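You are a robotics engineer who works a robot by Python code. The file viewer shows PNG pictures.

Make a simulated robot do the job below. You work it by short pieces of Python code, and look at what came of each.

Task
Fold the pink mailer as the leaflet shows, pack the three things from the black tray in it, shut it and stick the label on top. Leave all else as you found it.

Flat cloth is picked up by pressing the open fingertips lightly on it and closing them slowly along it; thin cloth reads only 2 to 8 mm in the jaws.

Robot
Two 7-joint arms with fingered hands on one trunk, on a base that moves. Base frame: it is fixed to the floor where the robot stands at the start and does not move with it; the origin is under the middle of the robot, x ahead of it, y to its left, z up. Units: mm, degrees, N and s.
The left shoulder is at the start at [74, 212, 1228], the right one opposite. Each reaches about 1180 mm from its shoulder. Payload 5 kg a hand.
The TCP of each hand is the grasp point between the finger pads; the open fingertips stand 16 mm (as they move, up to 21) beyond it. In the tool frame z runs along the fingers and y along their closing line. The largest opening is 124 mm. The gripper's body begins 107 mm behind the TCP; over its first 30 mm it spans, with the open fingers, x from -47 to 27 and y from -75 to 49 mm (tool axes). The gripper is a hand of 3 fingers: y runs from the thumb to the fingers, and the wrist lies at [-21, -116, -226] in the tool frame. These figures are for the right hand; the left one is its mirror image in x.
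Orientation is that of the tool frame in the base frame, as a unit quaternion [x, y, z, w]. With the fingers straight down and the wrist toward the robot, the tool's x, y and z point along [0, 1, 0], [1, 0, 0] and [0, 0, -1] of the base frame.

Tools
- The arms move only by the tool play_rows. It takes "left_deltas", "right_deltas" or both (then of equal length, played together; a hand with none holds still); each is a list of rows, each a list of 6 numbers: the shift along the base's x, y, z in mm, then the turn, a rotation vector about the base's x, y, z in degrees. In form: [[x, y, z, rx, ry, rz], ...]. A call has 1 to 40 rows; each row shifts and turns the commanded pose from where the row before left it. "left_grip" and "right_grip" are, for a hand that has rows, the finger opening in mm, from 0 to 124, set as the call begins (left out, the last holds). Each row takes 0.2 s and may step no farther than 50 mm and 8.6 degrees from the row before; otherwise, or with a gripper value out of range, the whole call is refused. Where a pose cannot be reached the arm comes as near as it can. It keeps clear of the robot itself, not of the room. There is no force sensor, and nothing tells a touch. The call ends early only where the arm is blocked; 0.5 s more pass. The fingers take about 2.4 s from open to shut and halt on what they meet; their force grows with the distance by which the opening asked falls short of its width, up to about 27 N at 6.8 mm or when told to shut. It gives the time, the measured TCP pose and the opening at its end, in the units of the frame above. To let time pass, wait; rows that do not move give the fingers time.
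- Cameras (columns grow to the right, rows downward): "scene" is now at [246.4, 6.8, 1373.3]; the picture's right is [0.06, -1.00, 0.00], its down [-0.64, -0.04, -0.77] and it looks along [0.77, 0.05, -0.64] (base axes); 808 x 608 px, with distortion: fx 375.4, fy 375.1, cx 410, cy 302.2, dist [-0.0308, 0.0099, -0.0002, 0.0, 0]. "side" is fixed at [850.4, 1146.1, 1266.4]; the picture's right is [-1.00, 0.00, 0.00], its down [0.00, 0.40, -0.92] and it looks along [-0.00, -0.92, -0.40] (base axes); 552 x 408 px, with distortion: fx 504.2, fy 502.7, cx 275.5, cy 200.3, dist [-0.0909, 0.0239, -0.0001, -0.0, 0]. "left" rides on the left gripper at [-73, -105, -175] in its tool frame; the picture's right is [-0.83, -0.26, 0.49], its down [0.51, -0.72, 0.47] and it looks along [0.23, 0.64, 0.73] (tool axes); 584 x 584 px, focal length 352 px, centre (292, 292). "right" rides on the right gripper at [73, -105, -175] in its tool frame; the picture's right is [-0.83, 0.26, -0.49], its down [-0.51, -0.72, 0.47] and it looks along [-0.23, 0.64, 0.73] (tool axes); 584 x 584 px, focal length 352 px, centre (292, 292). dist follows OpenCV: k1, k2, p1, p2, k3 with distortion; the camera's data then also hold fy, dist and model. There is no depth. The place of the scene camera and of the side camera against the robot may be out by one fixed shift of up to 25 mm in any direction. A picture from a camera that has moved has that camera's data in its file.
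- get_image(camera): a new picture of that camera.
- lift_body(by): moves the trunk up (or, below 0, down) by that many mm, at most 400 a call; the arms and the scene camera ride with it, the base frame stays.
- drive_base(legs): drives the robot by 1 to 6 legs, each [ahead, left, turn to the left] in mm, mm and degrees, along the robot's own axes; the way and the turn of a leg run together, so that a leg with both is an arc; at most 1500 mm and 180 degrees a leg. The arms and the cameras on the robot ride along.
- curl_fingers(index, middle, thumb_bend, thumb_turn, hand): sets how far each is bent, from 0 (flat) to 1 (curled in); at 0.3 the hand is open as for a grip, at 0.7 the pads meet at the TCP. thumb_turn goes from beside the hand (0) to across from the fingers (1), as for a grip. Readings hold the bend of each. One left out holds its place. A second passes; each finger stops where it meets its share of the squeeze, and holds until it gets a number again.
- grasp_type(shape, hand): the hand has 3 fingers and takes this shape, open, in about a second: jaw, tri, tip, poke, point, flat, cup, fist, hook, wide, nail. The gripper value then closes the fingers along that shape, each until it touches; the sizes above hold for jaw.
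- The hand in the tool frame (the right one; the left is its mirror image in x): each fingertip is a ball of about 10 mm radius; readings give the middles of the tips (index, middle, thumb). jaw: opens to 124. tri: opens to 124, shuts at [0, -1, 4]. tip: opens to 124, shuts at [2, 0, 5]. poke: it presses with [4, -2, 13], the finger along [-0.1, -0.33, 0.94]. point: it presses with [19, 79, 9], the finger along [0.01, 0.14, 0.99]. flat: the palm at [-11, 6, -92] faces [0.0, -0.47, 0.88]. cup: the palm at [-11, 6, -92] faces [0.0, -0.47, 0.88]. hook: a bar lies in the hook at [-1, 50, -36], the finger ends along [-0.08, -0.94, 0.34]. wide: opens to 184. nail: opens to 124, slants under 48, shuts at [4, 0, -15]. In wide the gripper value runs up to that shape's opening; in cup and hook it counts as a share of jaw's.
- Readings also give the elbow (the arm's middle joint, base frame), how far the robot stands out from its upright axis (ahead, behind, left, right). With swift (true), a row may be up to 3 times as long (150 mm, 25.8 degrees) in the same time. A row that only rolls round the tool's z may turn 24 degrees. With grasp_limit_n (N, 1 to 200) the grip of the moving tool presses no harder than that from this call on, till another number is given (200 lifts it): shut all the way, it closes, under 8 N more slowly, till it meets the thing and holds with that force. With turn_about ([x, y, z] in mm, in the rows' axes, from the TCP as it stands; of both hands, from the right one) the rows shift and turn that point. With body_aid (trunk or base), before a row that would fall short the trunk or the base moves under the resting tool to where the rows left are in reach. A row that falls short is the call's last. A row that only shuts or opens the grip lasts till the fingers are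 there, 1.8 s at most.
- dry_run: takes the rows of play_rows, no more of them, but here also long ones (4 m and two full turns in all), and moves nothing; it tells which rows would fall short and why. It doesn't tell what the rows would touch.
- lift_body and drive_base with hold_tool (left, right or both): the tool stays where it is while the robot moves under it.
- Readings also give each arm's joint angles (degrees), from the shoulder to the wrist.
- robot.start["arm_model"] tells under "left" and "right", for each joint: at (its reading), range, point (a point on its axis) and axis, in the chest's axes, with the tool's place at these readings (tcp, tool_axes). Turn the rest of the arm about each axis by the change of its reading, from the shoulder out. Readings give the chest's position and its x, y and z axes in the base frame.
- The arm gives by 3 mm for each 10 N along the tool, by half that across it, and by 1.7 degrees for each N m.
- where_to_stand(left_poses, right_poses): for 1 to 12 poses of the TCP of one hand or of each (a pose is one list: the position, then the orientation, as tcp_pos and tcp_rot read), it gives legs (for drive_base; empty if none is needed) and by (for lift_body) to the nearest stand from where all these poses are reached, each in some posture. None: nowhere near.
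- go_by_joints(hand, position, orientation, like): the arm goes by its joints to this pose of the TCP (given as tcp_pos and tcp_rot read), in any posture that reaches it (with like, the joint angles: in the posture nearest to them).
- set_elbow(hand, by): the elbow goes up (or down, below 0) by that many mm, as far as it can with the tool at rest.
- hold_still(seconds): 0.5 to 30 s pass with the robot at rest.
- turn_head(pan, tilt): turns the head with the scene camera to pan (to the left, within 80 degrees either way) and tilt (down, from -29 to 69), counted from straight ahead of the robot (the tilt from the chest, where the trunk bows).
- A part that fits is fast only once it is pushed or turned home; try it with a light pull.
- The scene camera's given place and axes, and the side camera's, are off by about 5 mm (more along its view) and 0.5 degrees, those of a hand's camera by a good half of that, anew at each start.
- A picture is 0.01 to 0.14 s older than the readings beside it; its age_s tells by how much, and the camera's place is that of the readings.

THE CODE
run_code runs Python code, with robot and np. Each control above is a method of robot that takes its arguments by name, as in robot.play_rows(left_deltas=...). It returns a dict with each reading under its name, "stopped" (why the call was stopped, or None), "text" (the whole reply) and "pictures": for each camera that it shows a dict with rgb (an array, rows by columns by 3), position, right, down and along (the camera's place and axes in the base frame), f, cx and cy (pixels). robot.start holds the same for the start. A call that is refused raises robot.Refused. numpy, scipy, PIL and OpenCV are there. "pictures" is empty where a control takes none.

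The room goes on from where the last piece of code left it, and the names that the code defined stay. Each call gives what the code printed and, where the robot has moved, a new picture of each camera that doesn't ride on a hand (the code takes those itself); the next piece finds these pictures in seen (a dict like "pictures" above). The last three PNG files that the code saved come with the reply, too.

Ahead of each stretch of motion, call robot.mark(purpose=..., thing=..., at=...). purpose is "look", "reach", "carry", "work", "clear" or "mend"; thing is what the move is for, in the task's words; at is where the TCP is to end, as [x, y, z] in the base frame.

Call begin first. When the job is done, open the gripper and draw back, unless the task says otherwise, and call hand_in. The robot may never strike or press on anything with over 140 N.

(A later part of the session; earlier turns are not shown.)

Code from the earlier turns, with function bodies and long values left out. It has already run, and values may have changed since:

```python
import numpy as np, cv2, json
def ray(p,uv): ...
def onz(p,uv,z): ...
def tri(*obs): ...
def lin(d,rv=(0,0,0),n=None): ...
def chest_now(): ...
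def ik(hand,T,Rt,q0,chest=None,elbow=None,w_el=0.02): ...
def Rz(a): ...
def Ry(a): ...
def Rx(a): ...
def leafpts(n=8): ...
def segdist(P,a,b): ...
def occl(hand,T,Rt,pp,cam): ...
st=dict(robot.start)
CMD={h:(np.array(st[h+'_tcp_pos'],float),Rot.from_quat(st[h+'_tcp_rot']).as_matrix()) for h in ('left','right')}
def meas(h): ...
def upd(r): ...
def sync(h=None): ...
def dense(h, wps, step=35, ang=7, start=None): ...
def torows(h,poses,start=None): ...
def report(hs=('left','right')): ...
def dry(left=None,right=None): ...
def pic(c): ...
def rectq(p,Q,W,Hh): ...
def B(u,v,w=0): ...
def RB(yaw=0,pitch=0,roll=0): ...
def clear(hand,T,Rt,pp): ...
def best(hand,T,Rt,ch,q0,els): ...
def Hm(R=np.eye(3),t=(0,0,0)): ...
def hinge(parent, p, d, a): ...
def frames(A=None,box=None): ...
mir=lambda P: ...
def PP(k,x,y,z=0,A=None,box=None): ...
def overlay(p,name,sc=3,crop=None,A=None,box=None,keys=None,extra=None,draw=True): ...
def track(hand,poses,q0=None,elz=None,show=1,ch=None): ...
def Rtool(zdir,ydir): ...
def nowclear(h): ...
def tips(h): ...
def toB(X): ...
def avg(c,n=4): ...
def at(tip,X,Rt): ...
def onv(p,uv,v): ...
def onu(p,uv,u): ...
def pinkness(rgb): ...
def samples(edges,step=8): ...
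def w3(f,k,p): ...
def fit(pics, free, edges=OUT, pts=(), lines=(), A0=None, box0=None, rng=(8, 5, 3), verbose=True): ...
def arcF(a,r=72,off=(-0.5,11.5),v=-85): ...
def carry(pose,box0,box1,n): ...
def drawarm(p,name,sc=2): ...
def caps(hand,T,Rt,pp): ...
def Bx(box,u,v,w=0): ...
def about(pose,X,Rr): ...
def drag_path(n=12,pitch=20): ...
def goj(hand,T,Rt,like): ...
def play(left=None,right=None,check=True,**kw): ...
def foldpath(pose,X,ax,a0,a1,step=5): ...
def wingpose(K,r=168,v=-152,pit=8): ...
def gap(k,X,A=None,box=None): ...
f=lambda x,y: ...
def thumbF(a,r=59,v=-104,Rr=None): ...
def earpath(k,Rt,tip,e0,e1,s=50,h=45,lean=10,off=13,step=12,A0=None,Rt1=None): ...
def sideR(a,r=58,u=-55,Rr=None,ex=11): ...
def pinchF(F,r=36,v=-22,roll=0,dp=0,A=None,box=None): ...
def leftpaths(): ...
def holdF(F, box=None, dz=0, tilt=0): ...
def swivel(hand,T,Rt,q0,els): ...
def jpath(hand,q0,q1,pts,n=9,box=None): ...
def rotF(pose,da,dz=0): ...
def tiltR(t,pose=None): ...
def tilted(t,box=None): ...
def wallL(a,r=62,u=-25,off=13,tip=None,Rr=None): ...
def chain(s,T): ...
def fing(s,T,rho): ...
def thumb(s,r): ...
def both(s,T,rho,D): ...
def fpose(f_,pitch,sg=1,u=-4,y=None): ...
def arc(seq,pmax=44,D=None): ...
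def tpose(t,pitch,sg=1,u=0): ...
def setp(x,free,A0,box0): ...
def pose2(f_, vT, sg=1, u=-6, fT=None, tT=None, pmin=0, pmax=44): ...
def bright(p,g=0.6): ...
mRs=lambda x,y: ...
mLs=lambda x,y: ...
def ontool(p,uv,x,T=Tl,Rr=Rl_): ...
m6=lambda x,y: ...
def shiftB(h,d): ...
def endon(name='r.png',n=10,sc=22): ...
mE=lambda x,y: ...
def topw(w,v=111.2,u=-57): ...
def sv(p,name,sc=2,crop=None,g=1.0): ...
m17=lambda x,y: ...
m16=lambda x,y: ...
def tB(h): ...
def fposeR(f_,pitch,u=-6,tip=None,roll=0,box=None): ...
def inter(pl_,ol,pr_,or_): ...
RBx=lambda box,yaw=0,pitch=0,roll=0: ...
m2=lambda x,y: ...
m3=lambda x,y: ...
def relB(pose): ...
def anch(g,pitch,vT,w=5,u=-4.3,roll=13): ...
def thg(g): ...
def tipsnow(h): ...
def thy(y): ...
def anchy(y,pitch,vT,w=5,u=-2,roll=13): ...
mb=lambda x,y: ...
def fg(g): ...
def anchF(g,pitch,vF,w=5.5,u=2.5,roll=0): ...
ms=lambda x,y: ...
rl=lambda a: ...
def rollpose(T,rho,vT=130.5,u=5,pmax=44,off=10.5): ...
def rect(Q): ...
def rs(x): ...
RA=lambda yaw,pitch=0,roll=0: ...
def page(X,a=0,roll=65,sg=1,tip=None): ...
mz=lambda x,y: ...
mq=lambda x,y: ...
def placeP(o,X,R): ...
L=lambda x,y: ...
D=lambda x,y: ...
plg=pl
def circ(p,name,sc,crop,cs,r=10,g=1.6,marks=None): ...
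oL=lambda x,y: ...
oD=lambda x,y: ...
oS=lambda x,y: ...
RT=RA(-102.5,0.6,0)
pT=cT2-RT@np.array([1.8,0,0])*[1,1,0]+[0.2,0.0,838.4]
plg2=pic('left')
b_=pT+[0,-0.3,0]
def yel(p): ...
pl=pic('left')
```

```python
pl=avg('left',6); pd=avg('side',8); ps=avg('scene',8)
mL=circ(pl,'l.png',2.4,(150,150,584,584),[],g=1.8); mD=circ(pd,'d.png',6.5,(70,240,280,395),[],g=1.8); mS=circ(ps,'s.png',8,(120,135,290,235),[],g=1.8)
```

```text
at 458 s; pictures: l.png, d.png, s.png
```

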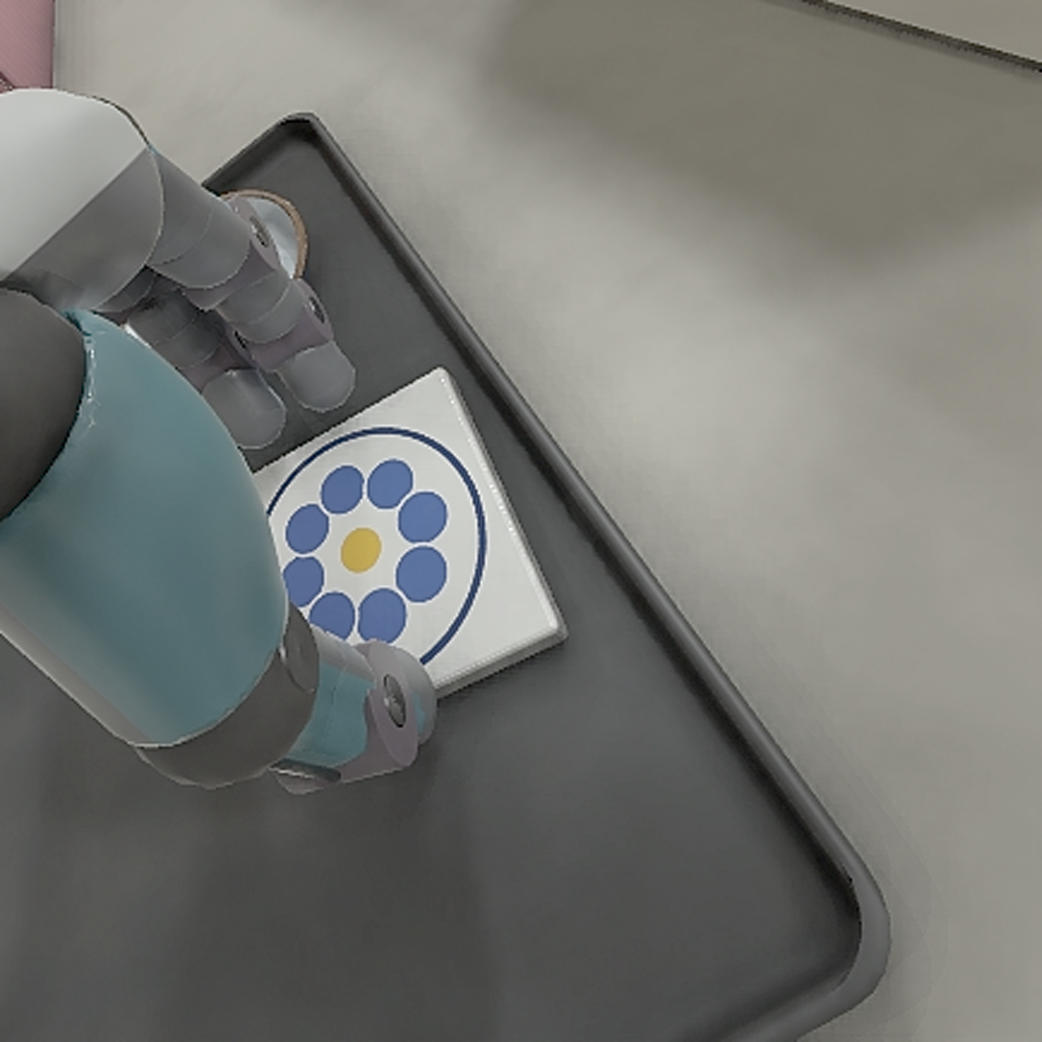

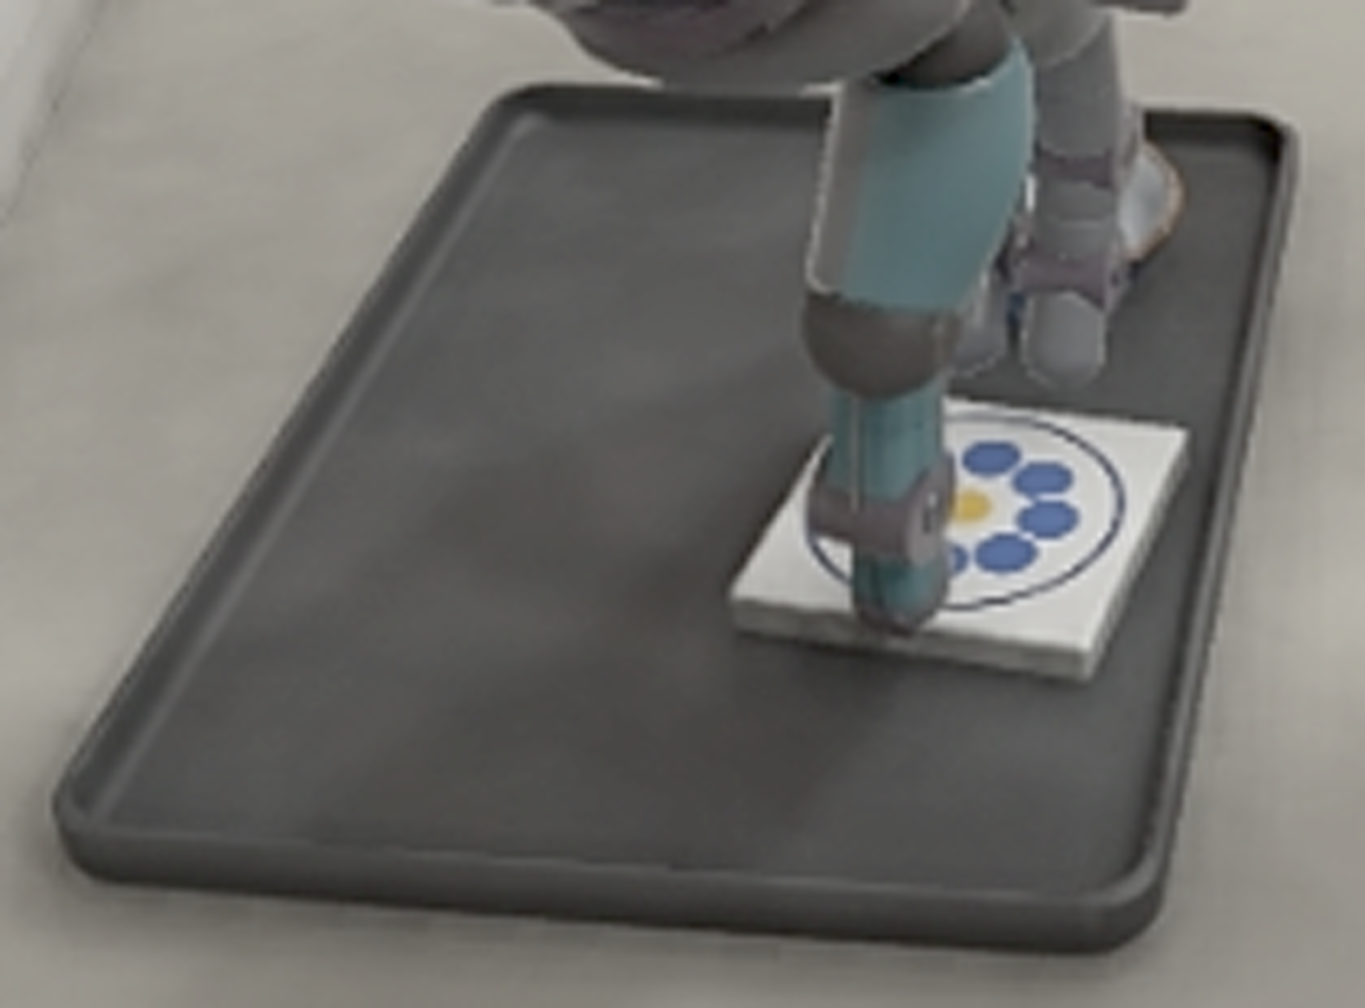

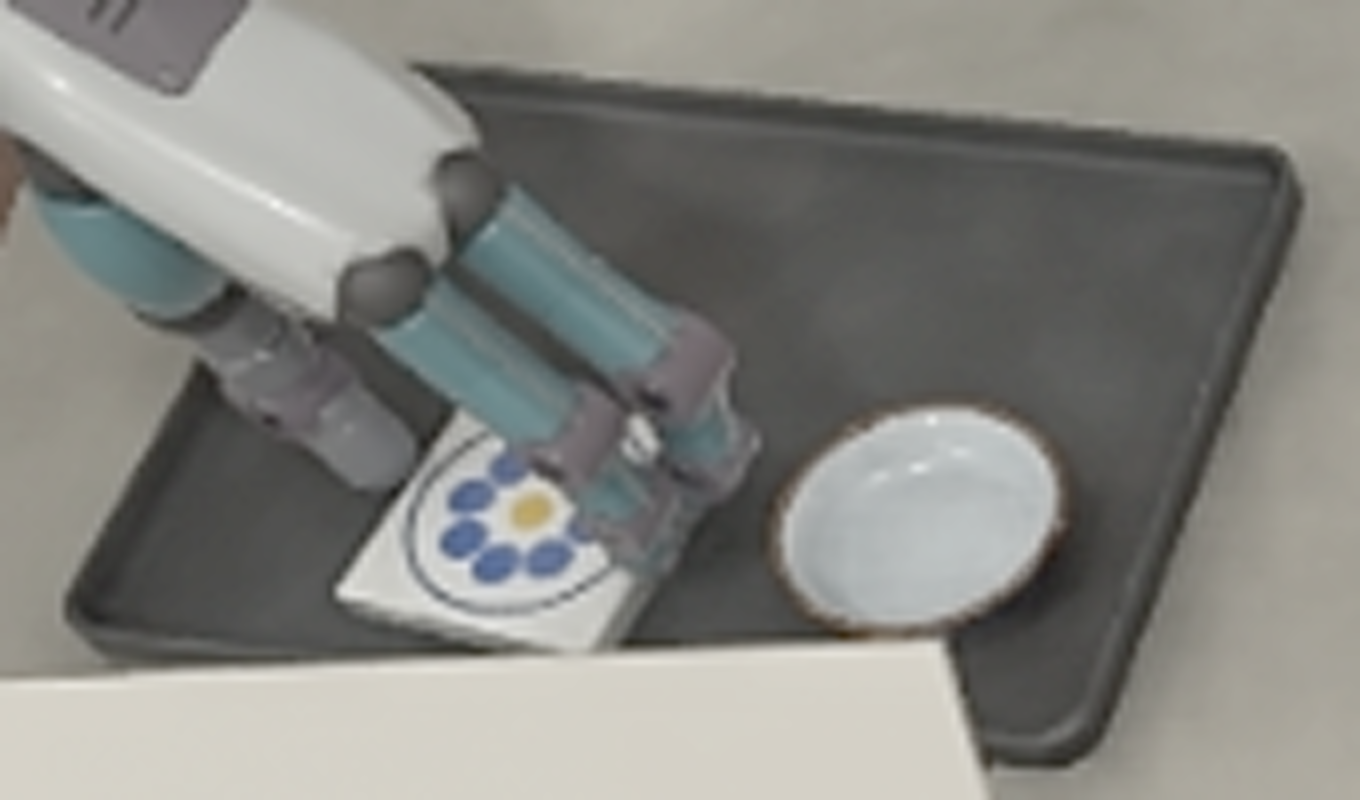

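```python
oL=lambda x,y:(pl,mL(x,y)+[.6,.4]); oD=lambda x,y:(pd,mD(x,y)+[-14/12,.5]); oS=lambda x,y:(ps,mS(x,y)+[22/14,-.2])
print(tri(oL(872,968),oD(1135,886),oS(76,608)))
print(tri(oL(302,117),oD(1281,125),oS(1088,738)))
print('tile c',tri(oL(361,550),oD(968,507),oS(532,512)))
for z in (838,):
    print([onz(pl,mL(*q),z).round(1) for q in [(400,236),(545,441),(730,700),(850,865)]], 'inner top', [onz(pl,mL(*q),z).round(1) for q in [(538,447),(720,707)]],'outer', [onz(pl,mL(*q),z).round(1) for q in [(555,437),(740,692)]])
print([onz(pl,mL(*q),835).round(1) for q in [(361,550),(443,367),(561,628),(256,471),(437,682)]])
print('far wall inner', [onz(pd,mD(*q),827).round(1) for q in [(700,130),(300,470)]],[onz(pd,mD(*q),838).round(1) for q in [(700,97),(270,470)]])
```

```text
(array([893.5, 666.2, 835.7]), [3.4, 3.3, 1.7])
(array([866. , 372.2, 830.8]), [1.5, 0.7, 0.8])
tile c (array([933.7, 546.1, 834.7]), [0.7, 0.6, 0.5])
[array([869.9, 468.7, 838. ]), array([878.9, 557.7, 838. ]), array([885.5, 626.3, 838. ]), array([888.1, 656.4, 838. ])] inner top [array([881.1, 557.8, 838. ]), array([887.9, 626.2, 838. ])] outer [array([876.4, 558.6, 838. ]), array([883. , 626.2, 838. ])]
[array([934.3, 546.2, 835. ]), array([886.4, 517.4, 835. ]), array([903.9, 594.5, 835. ]), array([949.9, 501.7, 835. ]), array([934.8, 586.4, 835. ])]
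far wall inner [array([1023.1,  364.2,  827. ]), array([1089.7,  519.6,  827. ])] [array([1022. ,  365.4,  838. ]), array([1090.7,  534.7,  838. ])]
at 458 s; pictures: none, as the robot has not moved
```

```python
RT=RA(-102.7,0.6,0)
cT2=np.array([934,546.2,0.]); pT=cT2-RT@np.array([2.5,0,0])*[1,1,0]+[0.2,-0.6,841.5]
robot.mark(purpose='mend',thing='tile',at=list(pT))
c0=CMD['left'][0]
r=play(left=[(c0*[0,0,1]+pT*[1,1,0],RT),(c0*[0,0,1]+pT*[1,1,0]-[0,0,1],RT),(pT+[0,0,5],RT),(pT+[0,0,.5],RT)],lg=90)
r=play(left=[(pT+[0,0,-.3],RT)],lg=80,grasp_limit_n=7.5); print(tips('left'),st['left_fingertips'])
r=play(left=[(pT+[0,0,-2],RT)]*3,lg=70); print(tips('left'),st['left_fingertips'])
plg3=pic('left'); mL=circ(plg3,'l.png',5,(220,250,420,500),tips('left')); print(yel(plg3))
```

```text
left tcp [932.2 547.1 842.1] err [0.4 1.  0.1] [0.  0.  0.2] grip 88.9 elbow [583.3, 600.6, 1251.5] q [74.3, 55.1, -92.2, 53.0, -50.9, 78.8, 62.9]
left tcp [930.5 547.1 842.1] err [-1.3  1.   0.9] [0.  0.  0.2] grip 80.3 elbow [578.0, 600.3, 1255.7] q [74.3, 55.2, -92.2, 53.2, -51.0, 78.7, 63.0]
[[910.5 500.6 837.1]
 [934.7 494.3 838.4]
 [941.2 595.9 838.2]] [[-9.4, 49.7, 5.5], [15.5, 50.6, 4.2], [-0.1, -50.0, 3.4]]
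left tcp [931.5 547.4 840.3] err [-0.3  1.3  0.8] [0.1 0.  0.2] grip 75.0 elbow [579.6, 606.2, 1252.5] q [74.2, 55.1, -92.2, 53.1, -51.0, 78.6, 62.9]
[[912.9 502.8 835.8]
 [937.4 497.2 835.8]
 [941.4 594.1 836.3]] [[-8.5, 47.5, 4.9], [16.6, 47.7, 4.9], [-0.5, -47.8, 3.6]]
[285.8 370.3 247. ]
at 461 s; pictures: scene, side, l.png
```

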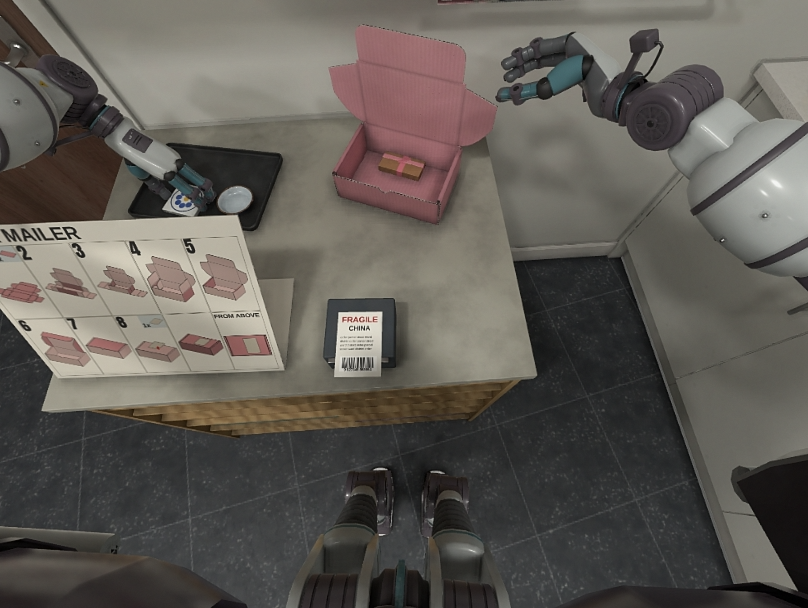

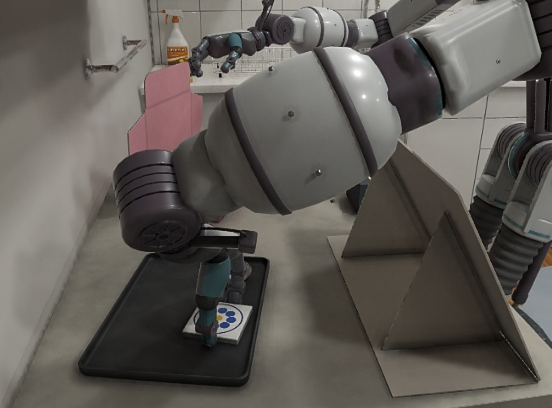

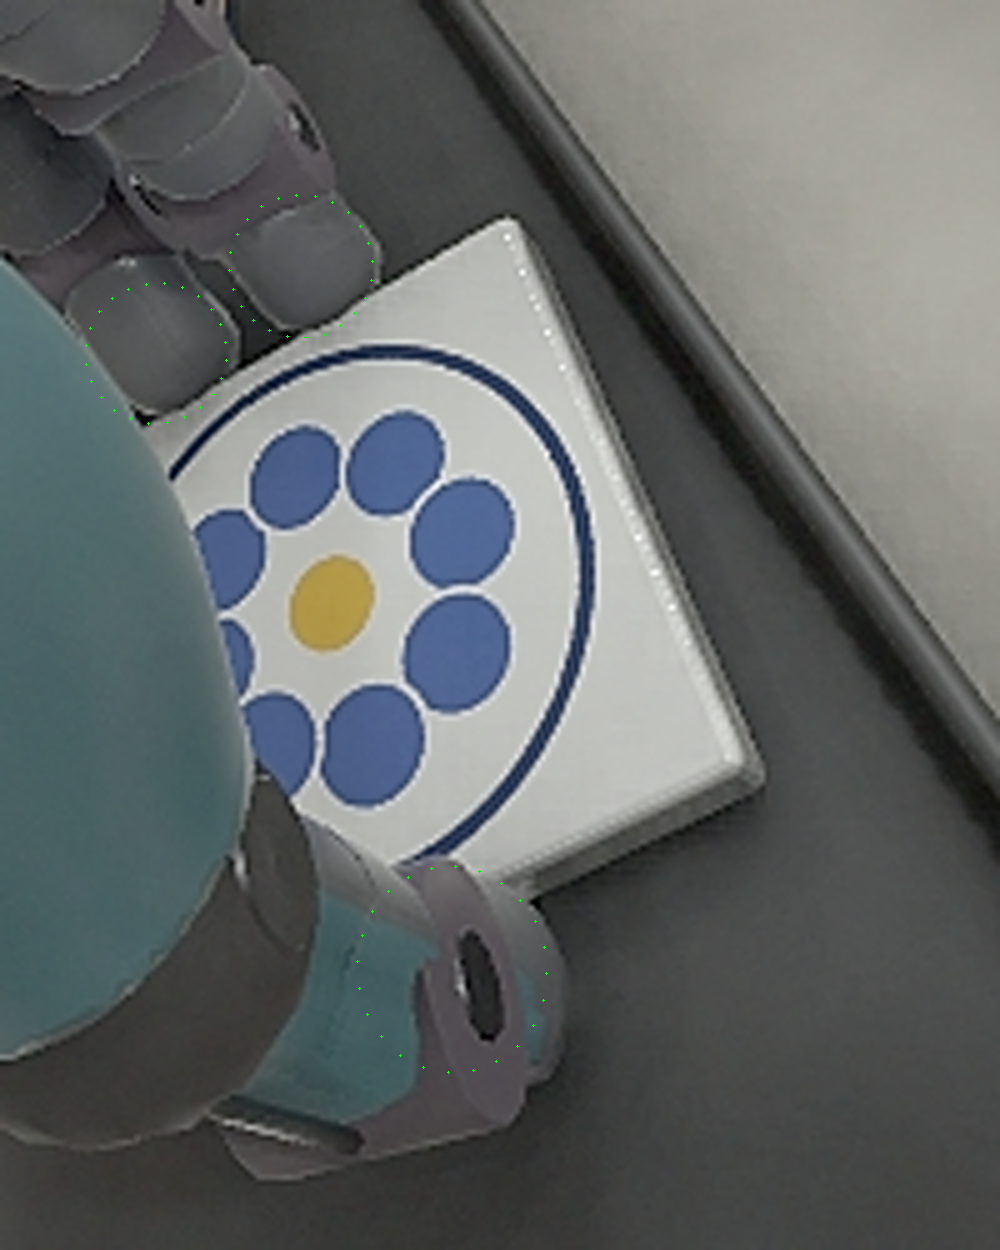

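```python
c_=onz(plg3,np.array(yel(plg3)[:2])+[.6,.4],835); print(c_)
y0=-12.7; Pf0=np.array([*c_[:2],826.6])+Rz(y0)@[39.6,0,0]
H0=(pT+[0,0,0.8],RT)
rimc=np.array([877.8,546,826.6])
def tilepose(tilt,yaw,d,dz=0,H=H0):
    Pf=rimc+Rz(-5.5)@[d,0,dz]; M=Rz(yaw)@Ry(tilt)@Rz(-y0)
    return (Pf+M@(H[0]-Pf0),M@H[1])
print(Rz(5.5)@(Pf0-rimc))
P=[tilepose(6,-9,90),tilepose(12,-5.5,84),tilepose(12,-5.5,74),tilepose(10,-5.5,68.5,-.5)]
o=track('left',P)
r=play(left=P); print(st['left_fingertips'])
pl=pic('left'); pd=pic('side'); mL=circ(pl,'l.png',4,(200,230,470,520),tips('left')); print(yel(pl)); mD=circ(pd,'d.png',9,(170,260,290,370),[],g=1.8)
```

```text
[933.3 549.  835. ]
[94.2  3.4  0. ]
0 [929. 540. 846.] [ 75.  53. -93.  51. -51.  82.  69.] 0.0 [ 593.  593. 1252.] {'leaf': (70, 'fore')}
1 [925. 538. 850.] [ 76.  51. -94.  47. -51.  85.  75.] 0.0 [ 606.  581. 1249.] {'leaf': (73, 'fore')}
2 [915. 539. 850.] [ 75.  53. -94.  50. -51.  84.  75.] 0.0 [ 597.  590. 1252.] {'leaf': (71, 'fore')}
3 [909. 540. 849.] [ 75.  55. -94.  53. -51.  82.  75.] 0.0 [ 583.  602. 1256.] {'leaf': (68, 'fore')}
left tcp [907.5 538.6 848.8] err [-1.3 -1.3  0.2] [0.3 0.3 0.1] grip 68.6 elbow [580.2, 602.4, 1258.0] q [75.3, 54.9, -94.0, 53.7, -50.8, 81.7, 75.4]
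[[-7.9, 44.3, 5.7], [15.4, 44.9, 4.7], [0.5, -44.8, 4.0]]
[268.1 387.   28. ]
at 462 s; pictures: scene, side, l.png, d.png
```

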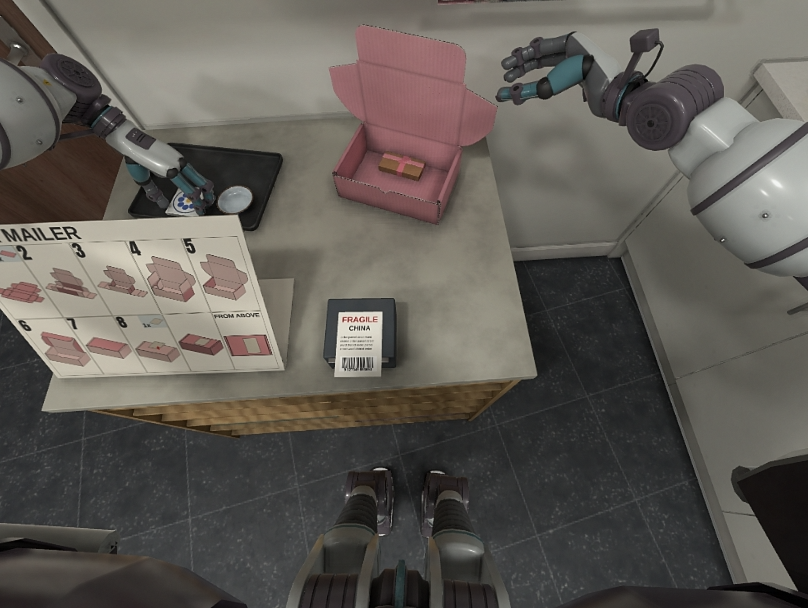

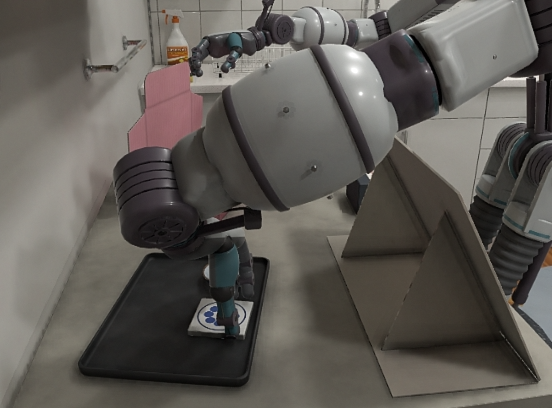

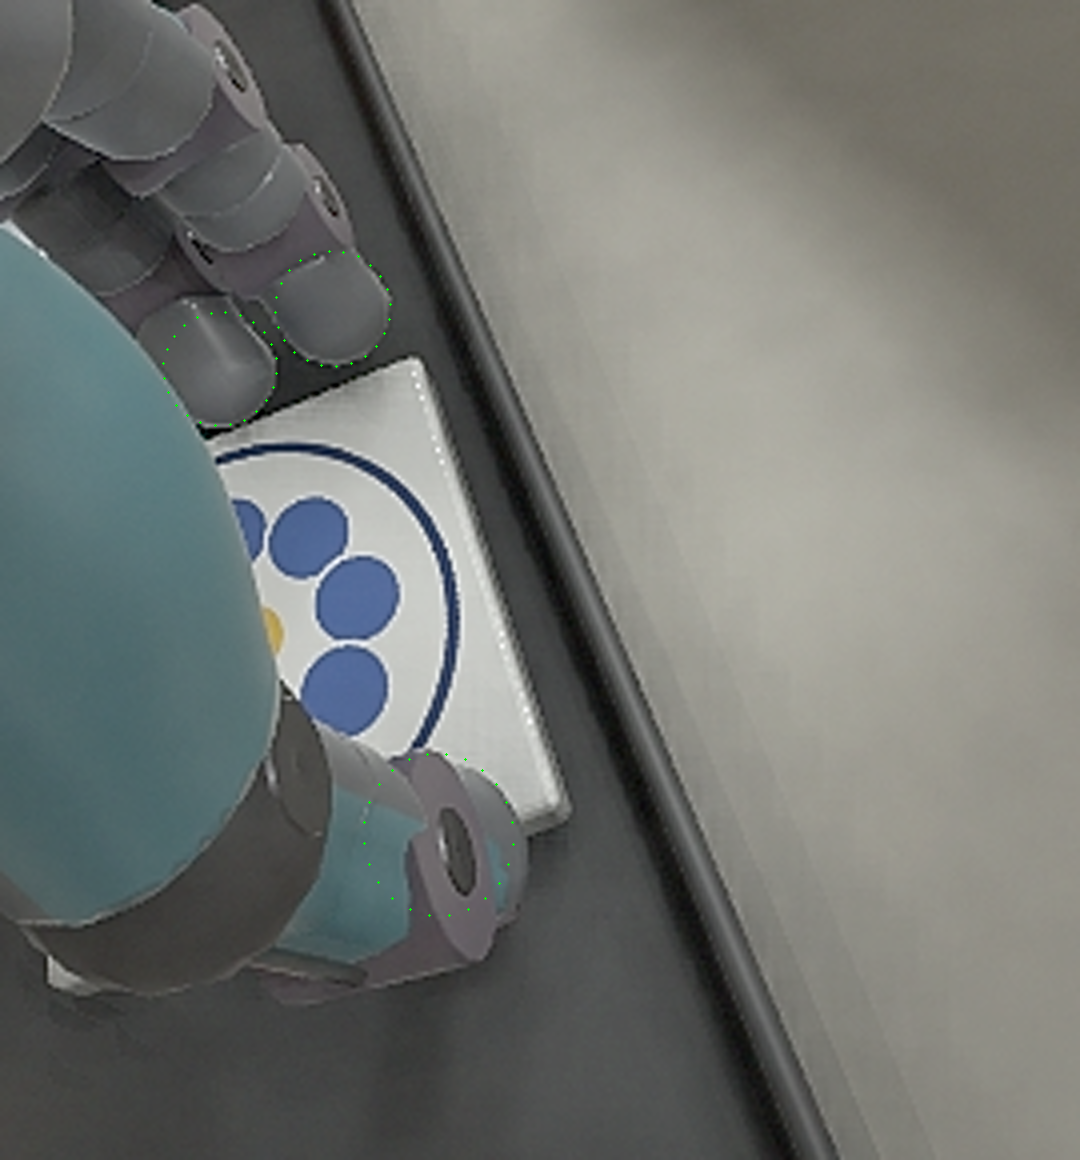

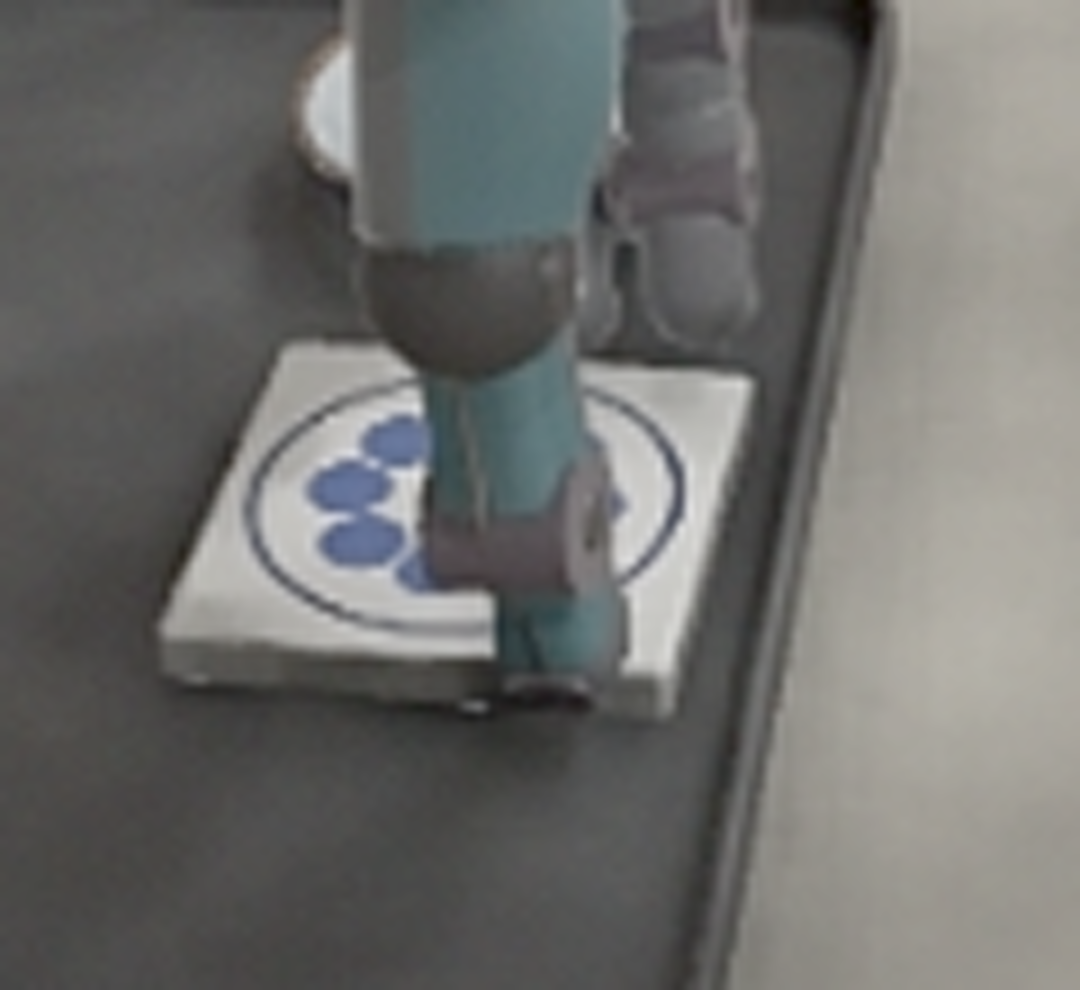

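```python
T,R=meas('left')
def toolray(uv,p=pl,T=T,R=R):
    o,v=ray(p,np.array(uv)); return R.T@(o-T),R.T@v
def onx(uv,x):
    o,v=toolray(uv); return (o+v*(x-o[0])/v[0]).round(1)
c5=lambda x,y,y0=250:(220+(x+.5)/5-.5,y0+(y+.5)/5-.5)
for g,th,i1,i2 in [(91.5,c5(500,1045),c5(290,97),c5(205,2)),(75.6,c5(483,997),c5(302,125),c5(207,5)),(68.6,c5(472,960),c5(308,145),c5(208,8)),(60,c5(460,880,260),c5(315,110,260),None)]:
    print(g,'thumb pin',onx(th,-11.5),onx(th,-12.5),'idx pin',onx(i1,-19),onx(i1,-20))
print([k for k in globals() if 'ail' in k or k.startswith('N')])
print(onz(pl,mL(413,357),835),onz(pl,mL(562,800),835))
```

```text
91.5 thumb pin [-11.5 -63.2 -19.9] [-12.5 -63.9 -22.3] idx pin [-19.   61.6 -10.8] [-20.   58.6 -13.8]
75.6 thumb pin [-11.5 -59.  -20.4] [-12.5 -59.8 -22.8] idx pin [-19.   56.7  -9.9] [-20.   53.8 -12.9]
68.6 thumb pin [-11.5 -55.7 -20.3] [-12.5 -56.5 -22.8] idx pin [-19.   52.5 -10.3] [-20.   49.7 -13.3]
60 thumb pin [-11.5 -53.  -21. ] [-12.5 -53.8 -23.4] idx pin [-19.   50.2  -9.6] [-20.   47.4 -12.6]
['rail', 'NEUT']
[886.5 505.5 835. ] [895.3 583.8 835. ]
at 462 s; pictures: none, as the robot has not moved
```

```python
RT=RA(-96.3,0.6,0)
cT2=np.array([930.3,540.2,0.]); pT=cT2-RT@np.array([2.5,0,0])*[1,1,0]+[0.4,-0.6,841.5]
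robot.mark(purpose='mend',thing='tile',at=list(pT))
c0,R0=CMD['left']
P=dense('left',[(pT+[0,0,9],RT)],step=8,ang=4)+[(pT+[0,0,4.5],RT),(pT+[0,0,1],RT)]
r=play(left=P,lg=90); print(tips('left'))
pl=pic('left'); mL=circ(pl,'l.png',5,(220,250,420,500),tips('left')); print(yel(pl),onz(pl,np.array(yel(pl)[:2])+[.6,.4],835))
```

```text
left tcp [926.4 541.9 842.5] err [-1.8  2.   0. ] [ 0.2  0.2 -0.2] grip 90.2 elbow [563.4, 616.5, 1256.9] q [73.4, 57.4, -91.1, 57.0, -50.4, 74.4, 68.8]
[[911.  489.9 838.8]
 [935.7 485.2 837.5]
 [932.4 598.2 837.8]]
[287.5 367.6 233. ] [929.8 540.8 835. ]
at 464 s; pictures: scene, side, l.png
```

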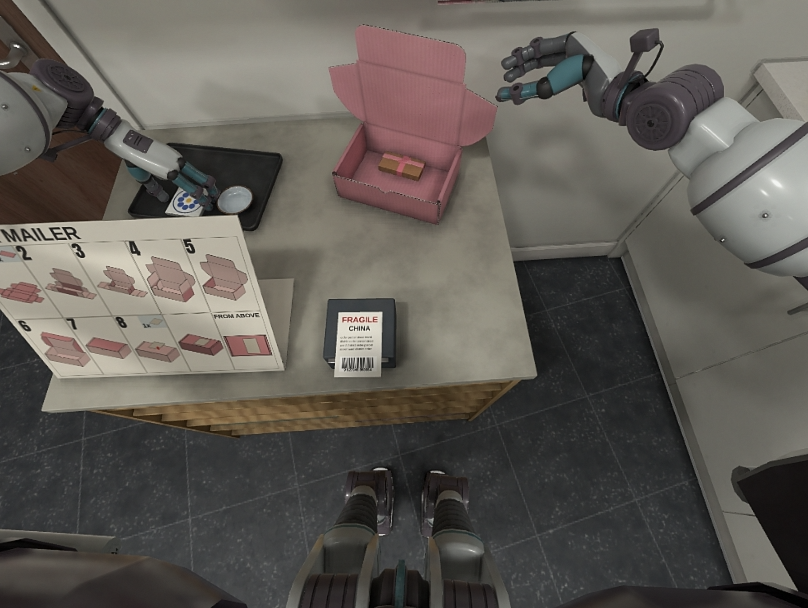

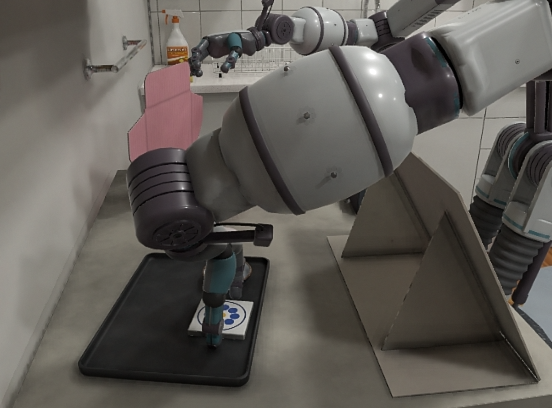

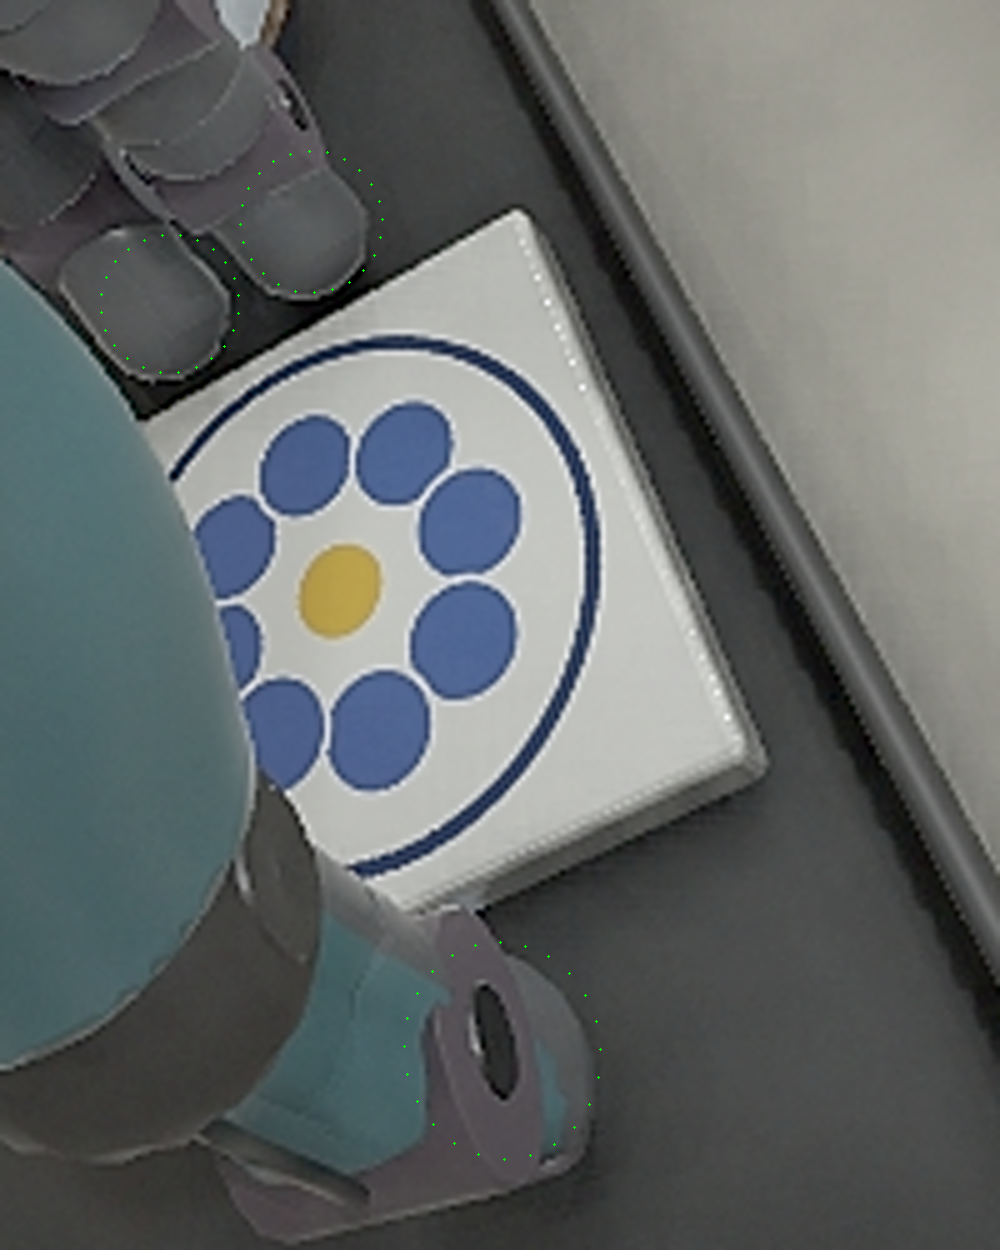

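```python
pT=pT+[0.8,-0.6,0]
r=play(left=[(pT+[0,0,-.5],RT)],lg=77,grasp_limit_n=7); pa=pic('left'); print(yel(pa))
r=play(left=[(pT+[0,0,z],RT) for z in (-4,-7,-10,-10)],lg=71); print(tips('left'),st['left_fingertips'])
plg4=pic('left'); mL=circ(plg4,'l.png',5,(220,250,420,500),tips('left')); print(yel(plg4))
mL=circ(pa,'a.png',5,(220,250,420,500),[])
```

```text
left tcp [928.2 540.2 842.3] err [-0.8  0.9  1.3] [ 0.2  0.2 -0.2] grip 80.0 elbow [565.9, 616.0, 1254.8] q [73.3, 57.4, -91.1, 57.1, -50.3, 74.2, 68.8]
[287.3 369.7 242. ]
left tcp [928.1 539.1 840.9] err [-0.9 -0.2  9.4] [ 0.4 -0.1 -0.2] grip 75.0 elbow [567.2, 614.7, 1254.4] q [73.1, 57.1, -91.1, 56.8, -50.4, 74.0, 68.7]
[[913.3 494.5 837.1]
 [939.1 490.8 836.2]
 [934.3 587.9 837. ]] [[-9.6, 46.0, 4.0], [16.4, 46.7, 4.9], [0.6, -49.2, 3.7]]
[287.7 371.1 250. ]
at 465 s; pictures: scene, side, l.png, a.png
```

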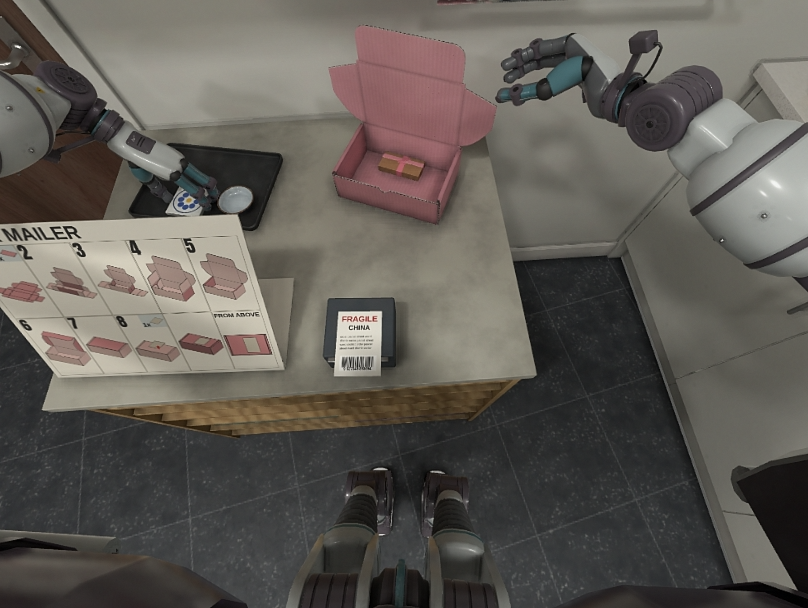

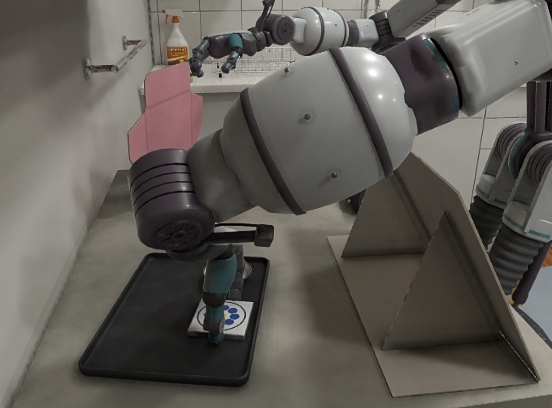

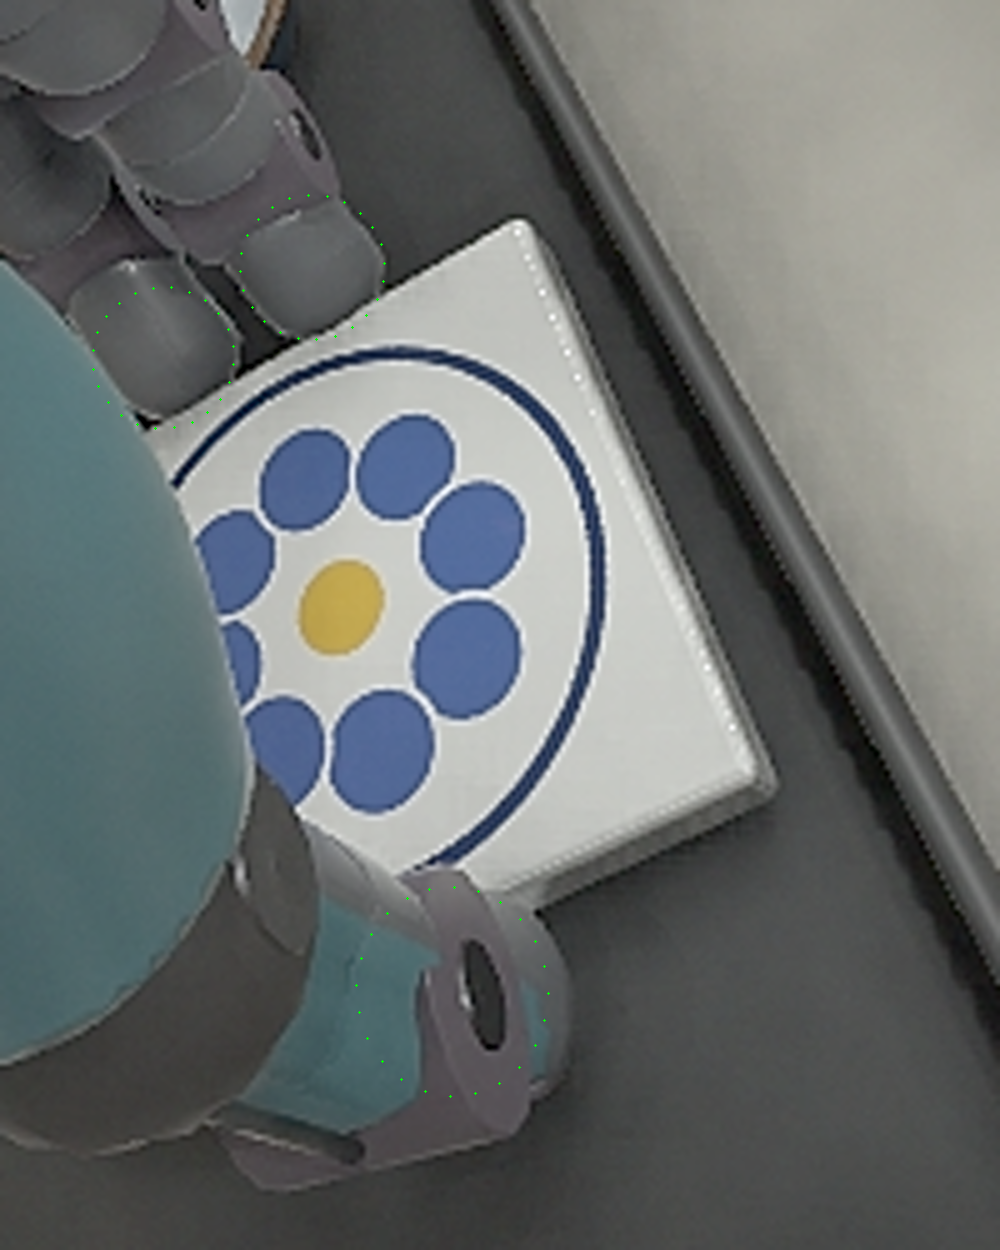

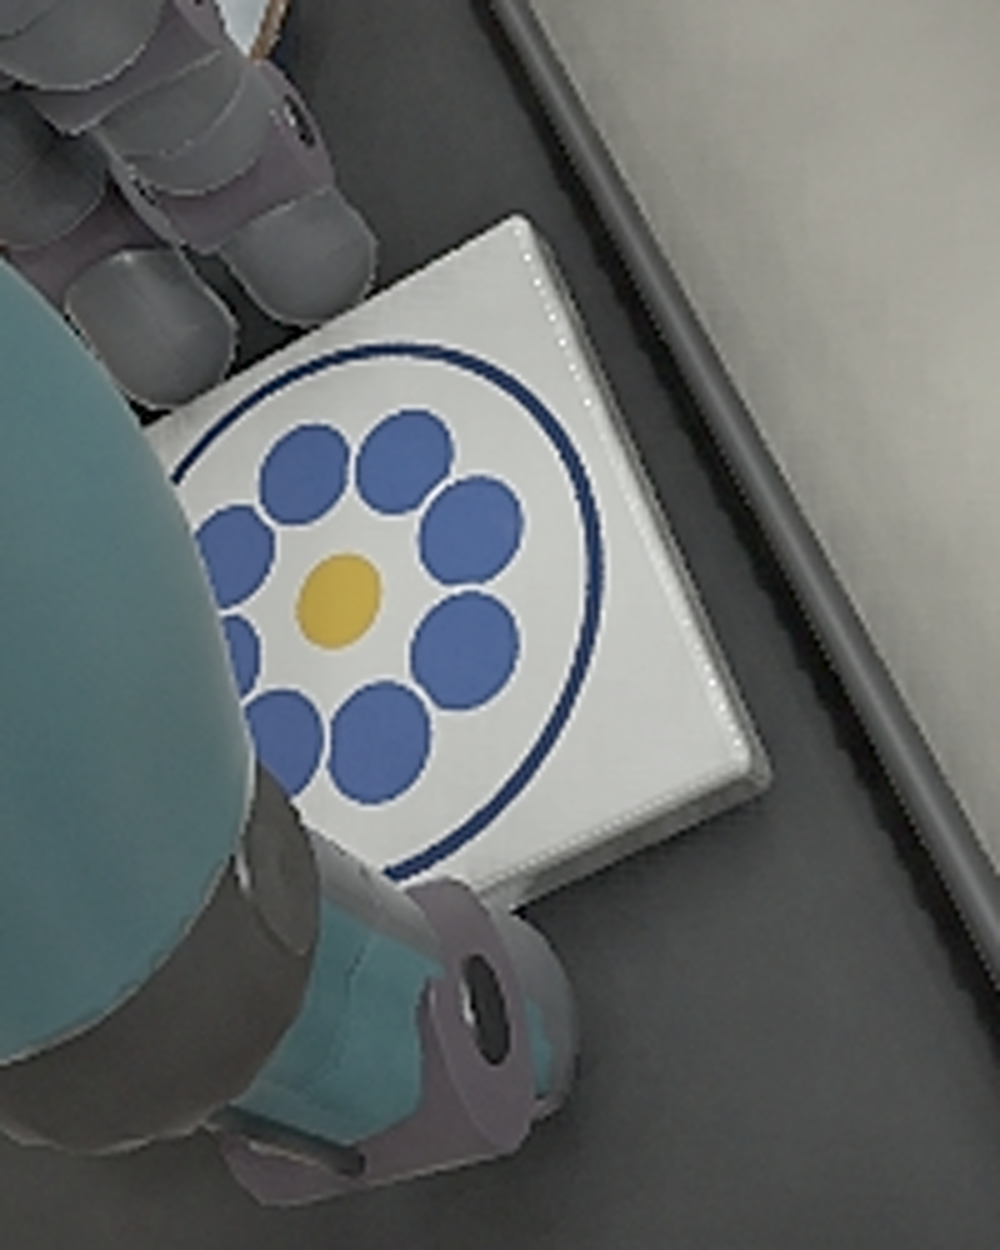

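```python
dn=Rz(-5.5)@np.array([-1.,0,0])
P=[(pT+[0,0,-5],RT),(pT+[0,0,-0.5],RT),(pT+[0,0,9],RT),(pT+dn*5+[0,0,17],RT),(pT+dn*26+[0,0,17],RT),(pT+dn*26.5+[0,0,12.5],RT)]
r=play(left=P); print(st['left_fingertips'])
pl=pic('left'); pd=pic('side'); mL=circ(pl,'l.png',4,(200,230,470,520),tips('left')); print(yel(pl)); mD=circ(pd,'d.png',9,(170,260,290,370),[],g=1.8)
```

```text
left tcp [902.1 543.5 854.7] err [-0.5  1.7  0.7] [ 0.2  0.2 -0.2] grip 70.1 elbow [538.1, 637.2, 1271.4] q [73.3, 61.9, -90.8, 64.1, -51.2, 72.8, 71.0]
[[-8.3, 44.9, 4.4], [16.0, 44.5, 4.7], [-0.2, -46.9, 3.2]]
[271.6 396.4  44. ]
at 467 s; pictures: scene, side, l.png, d.png
```

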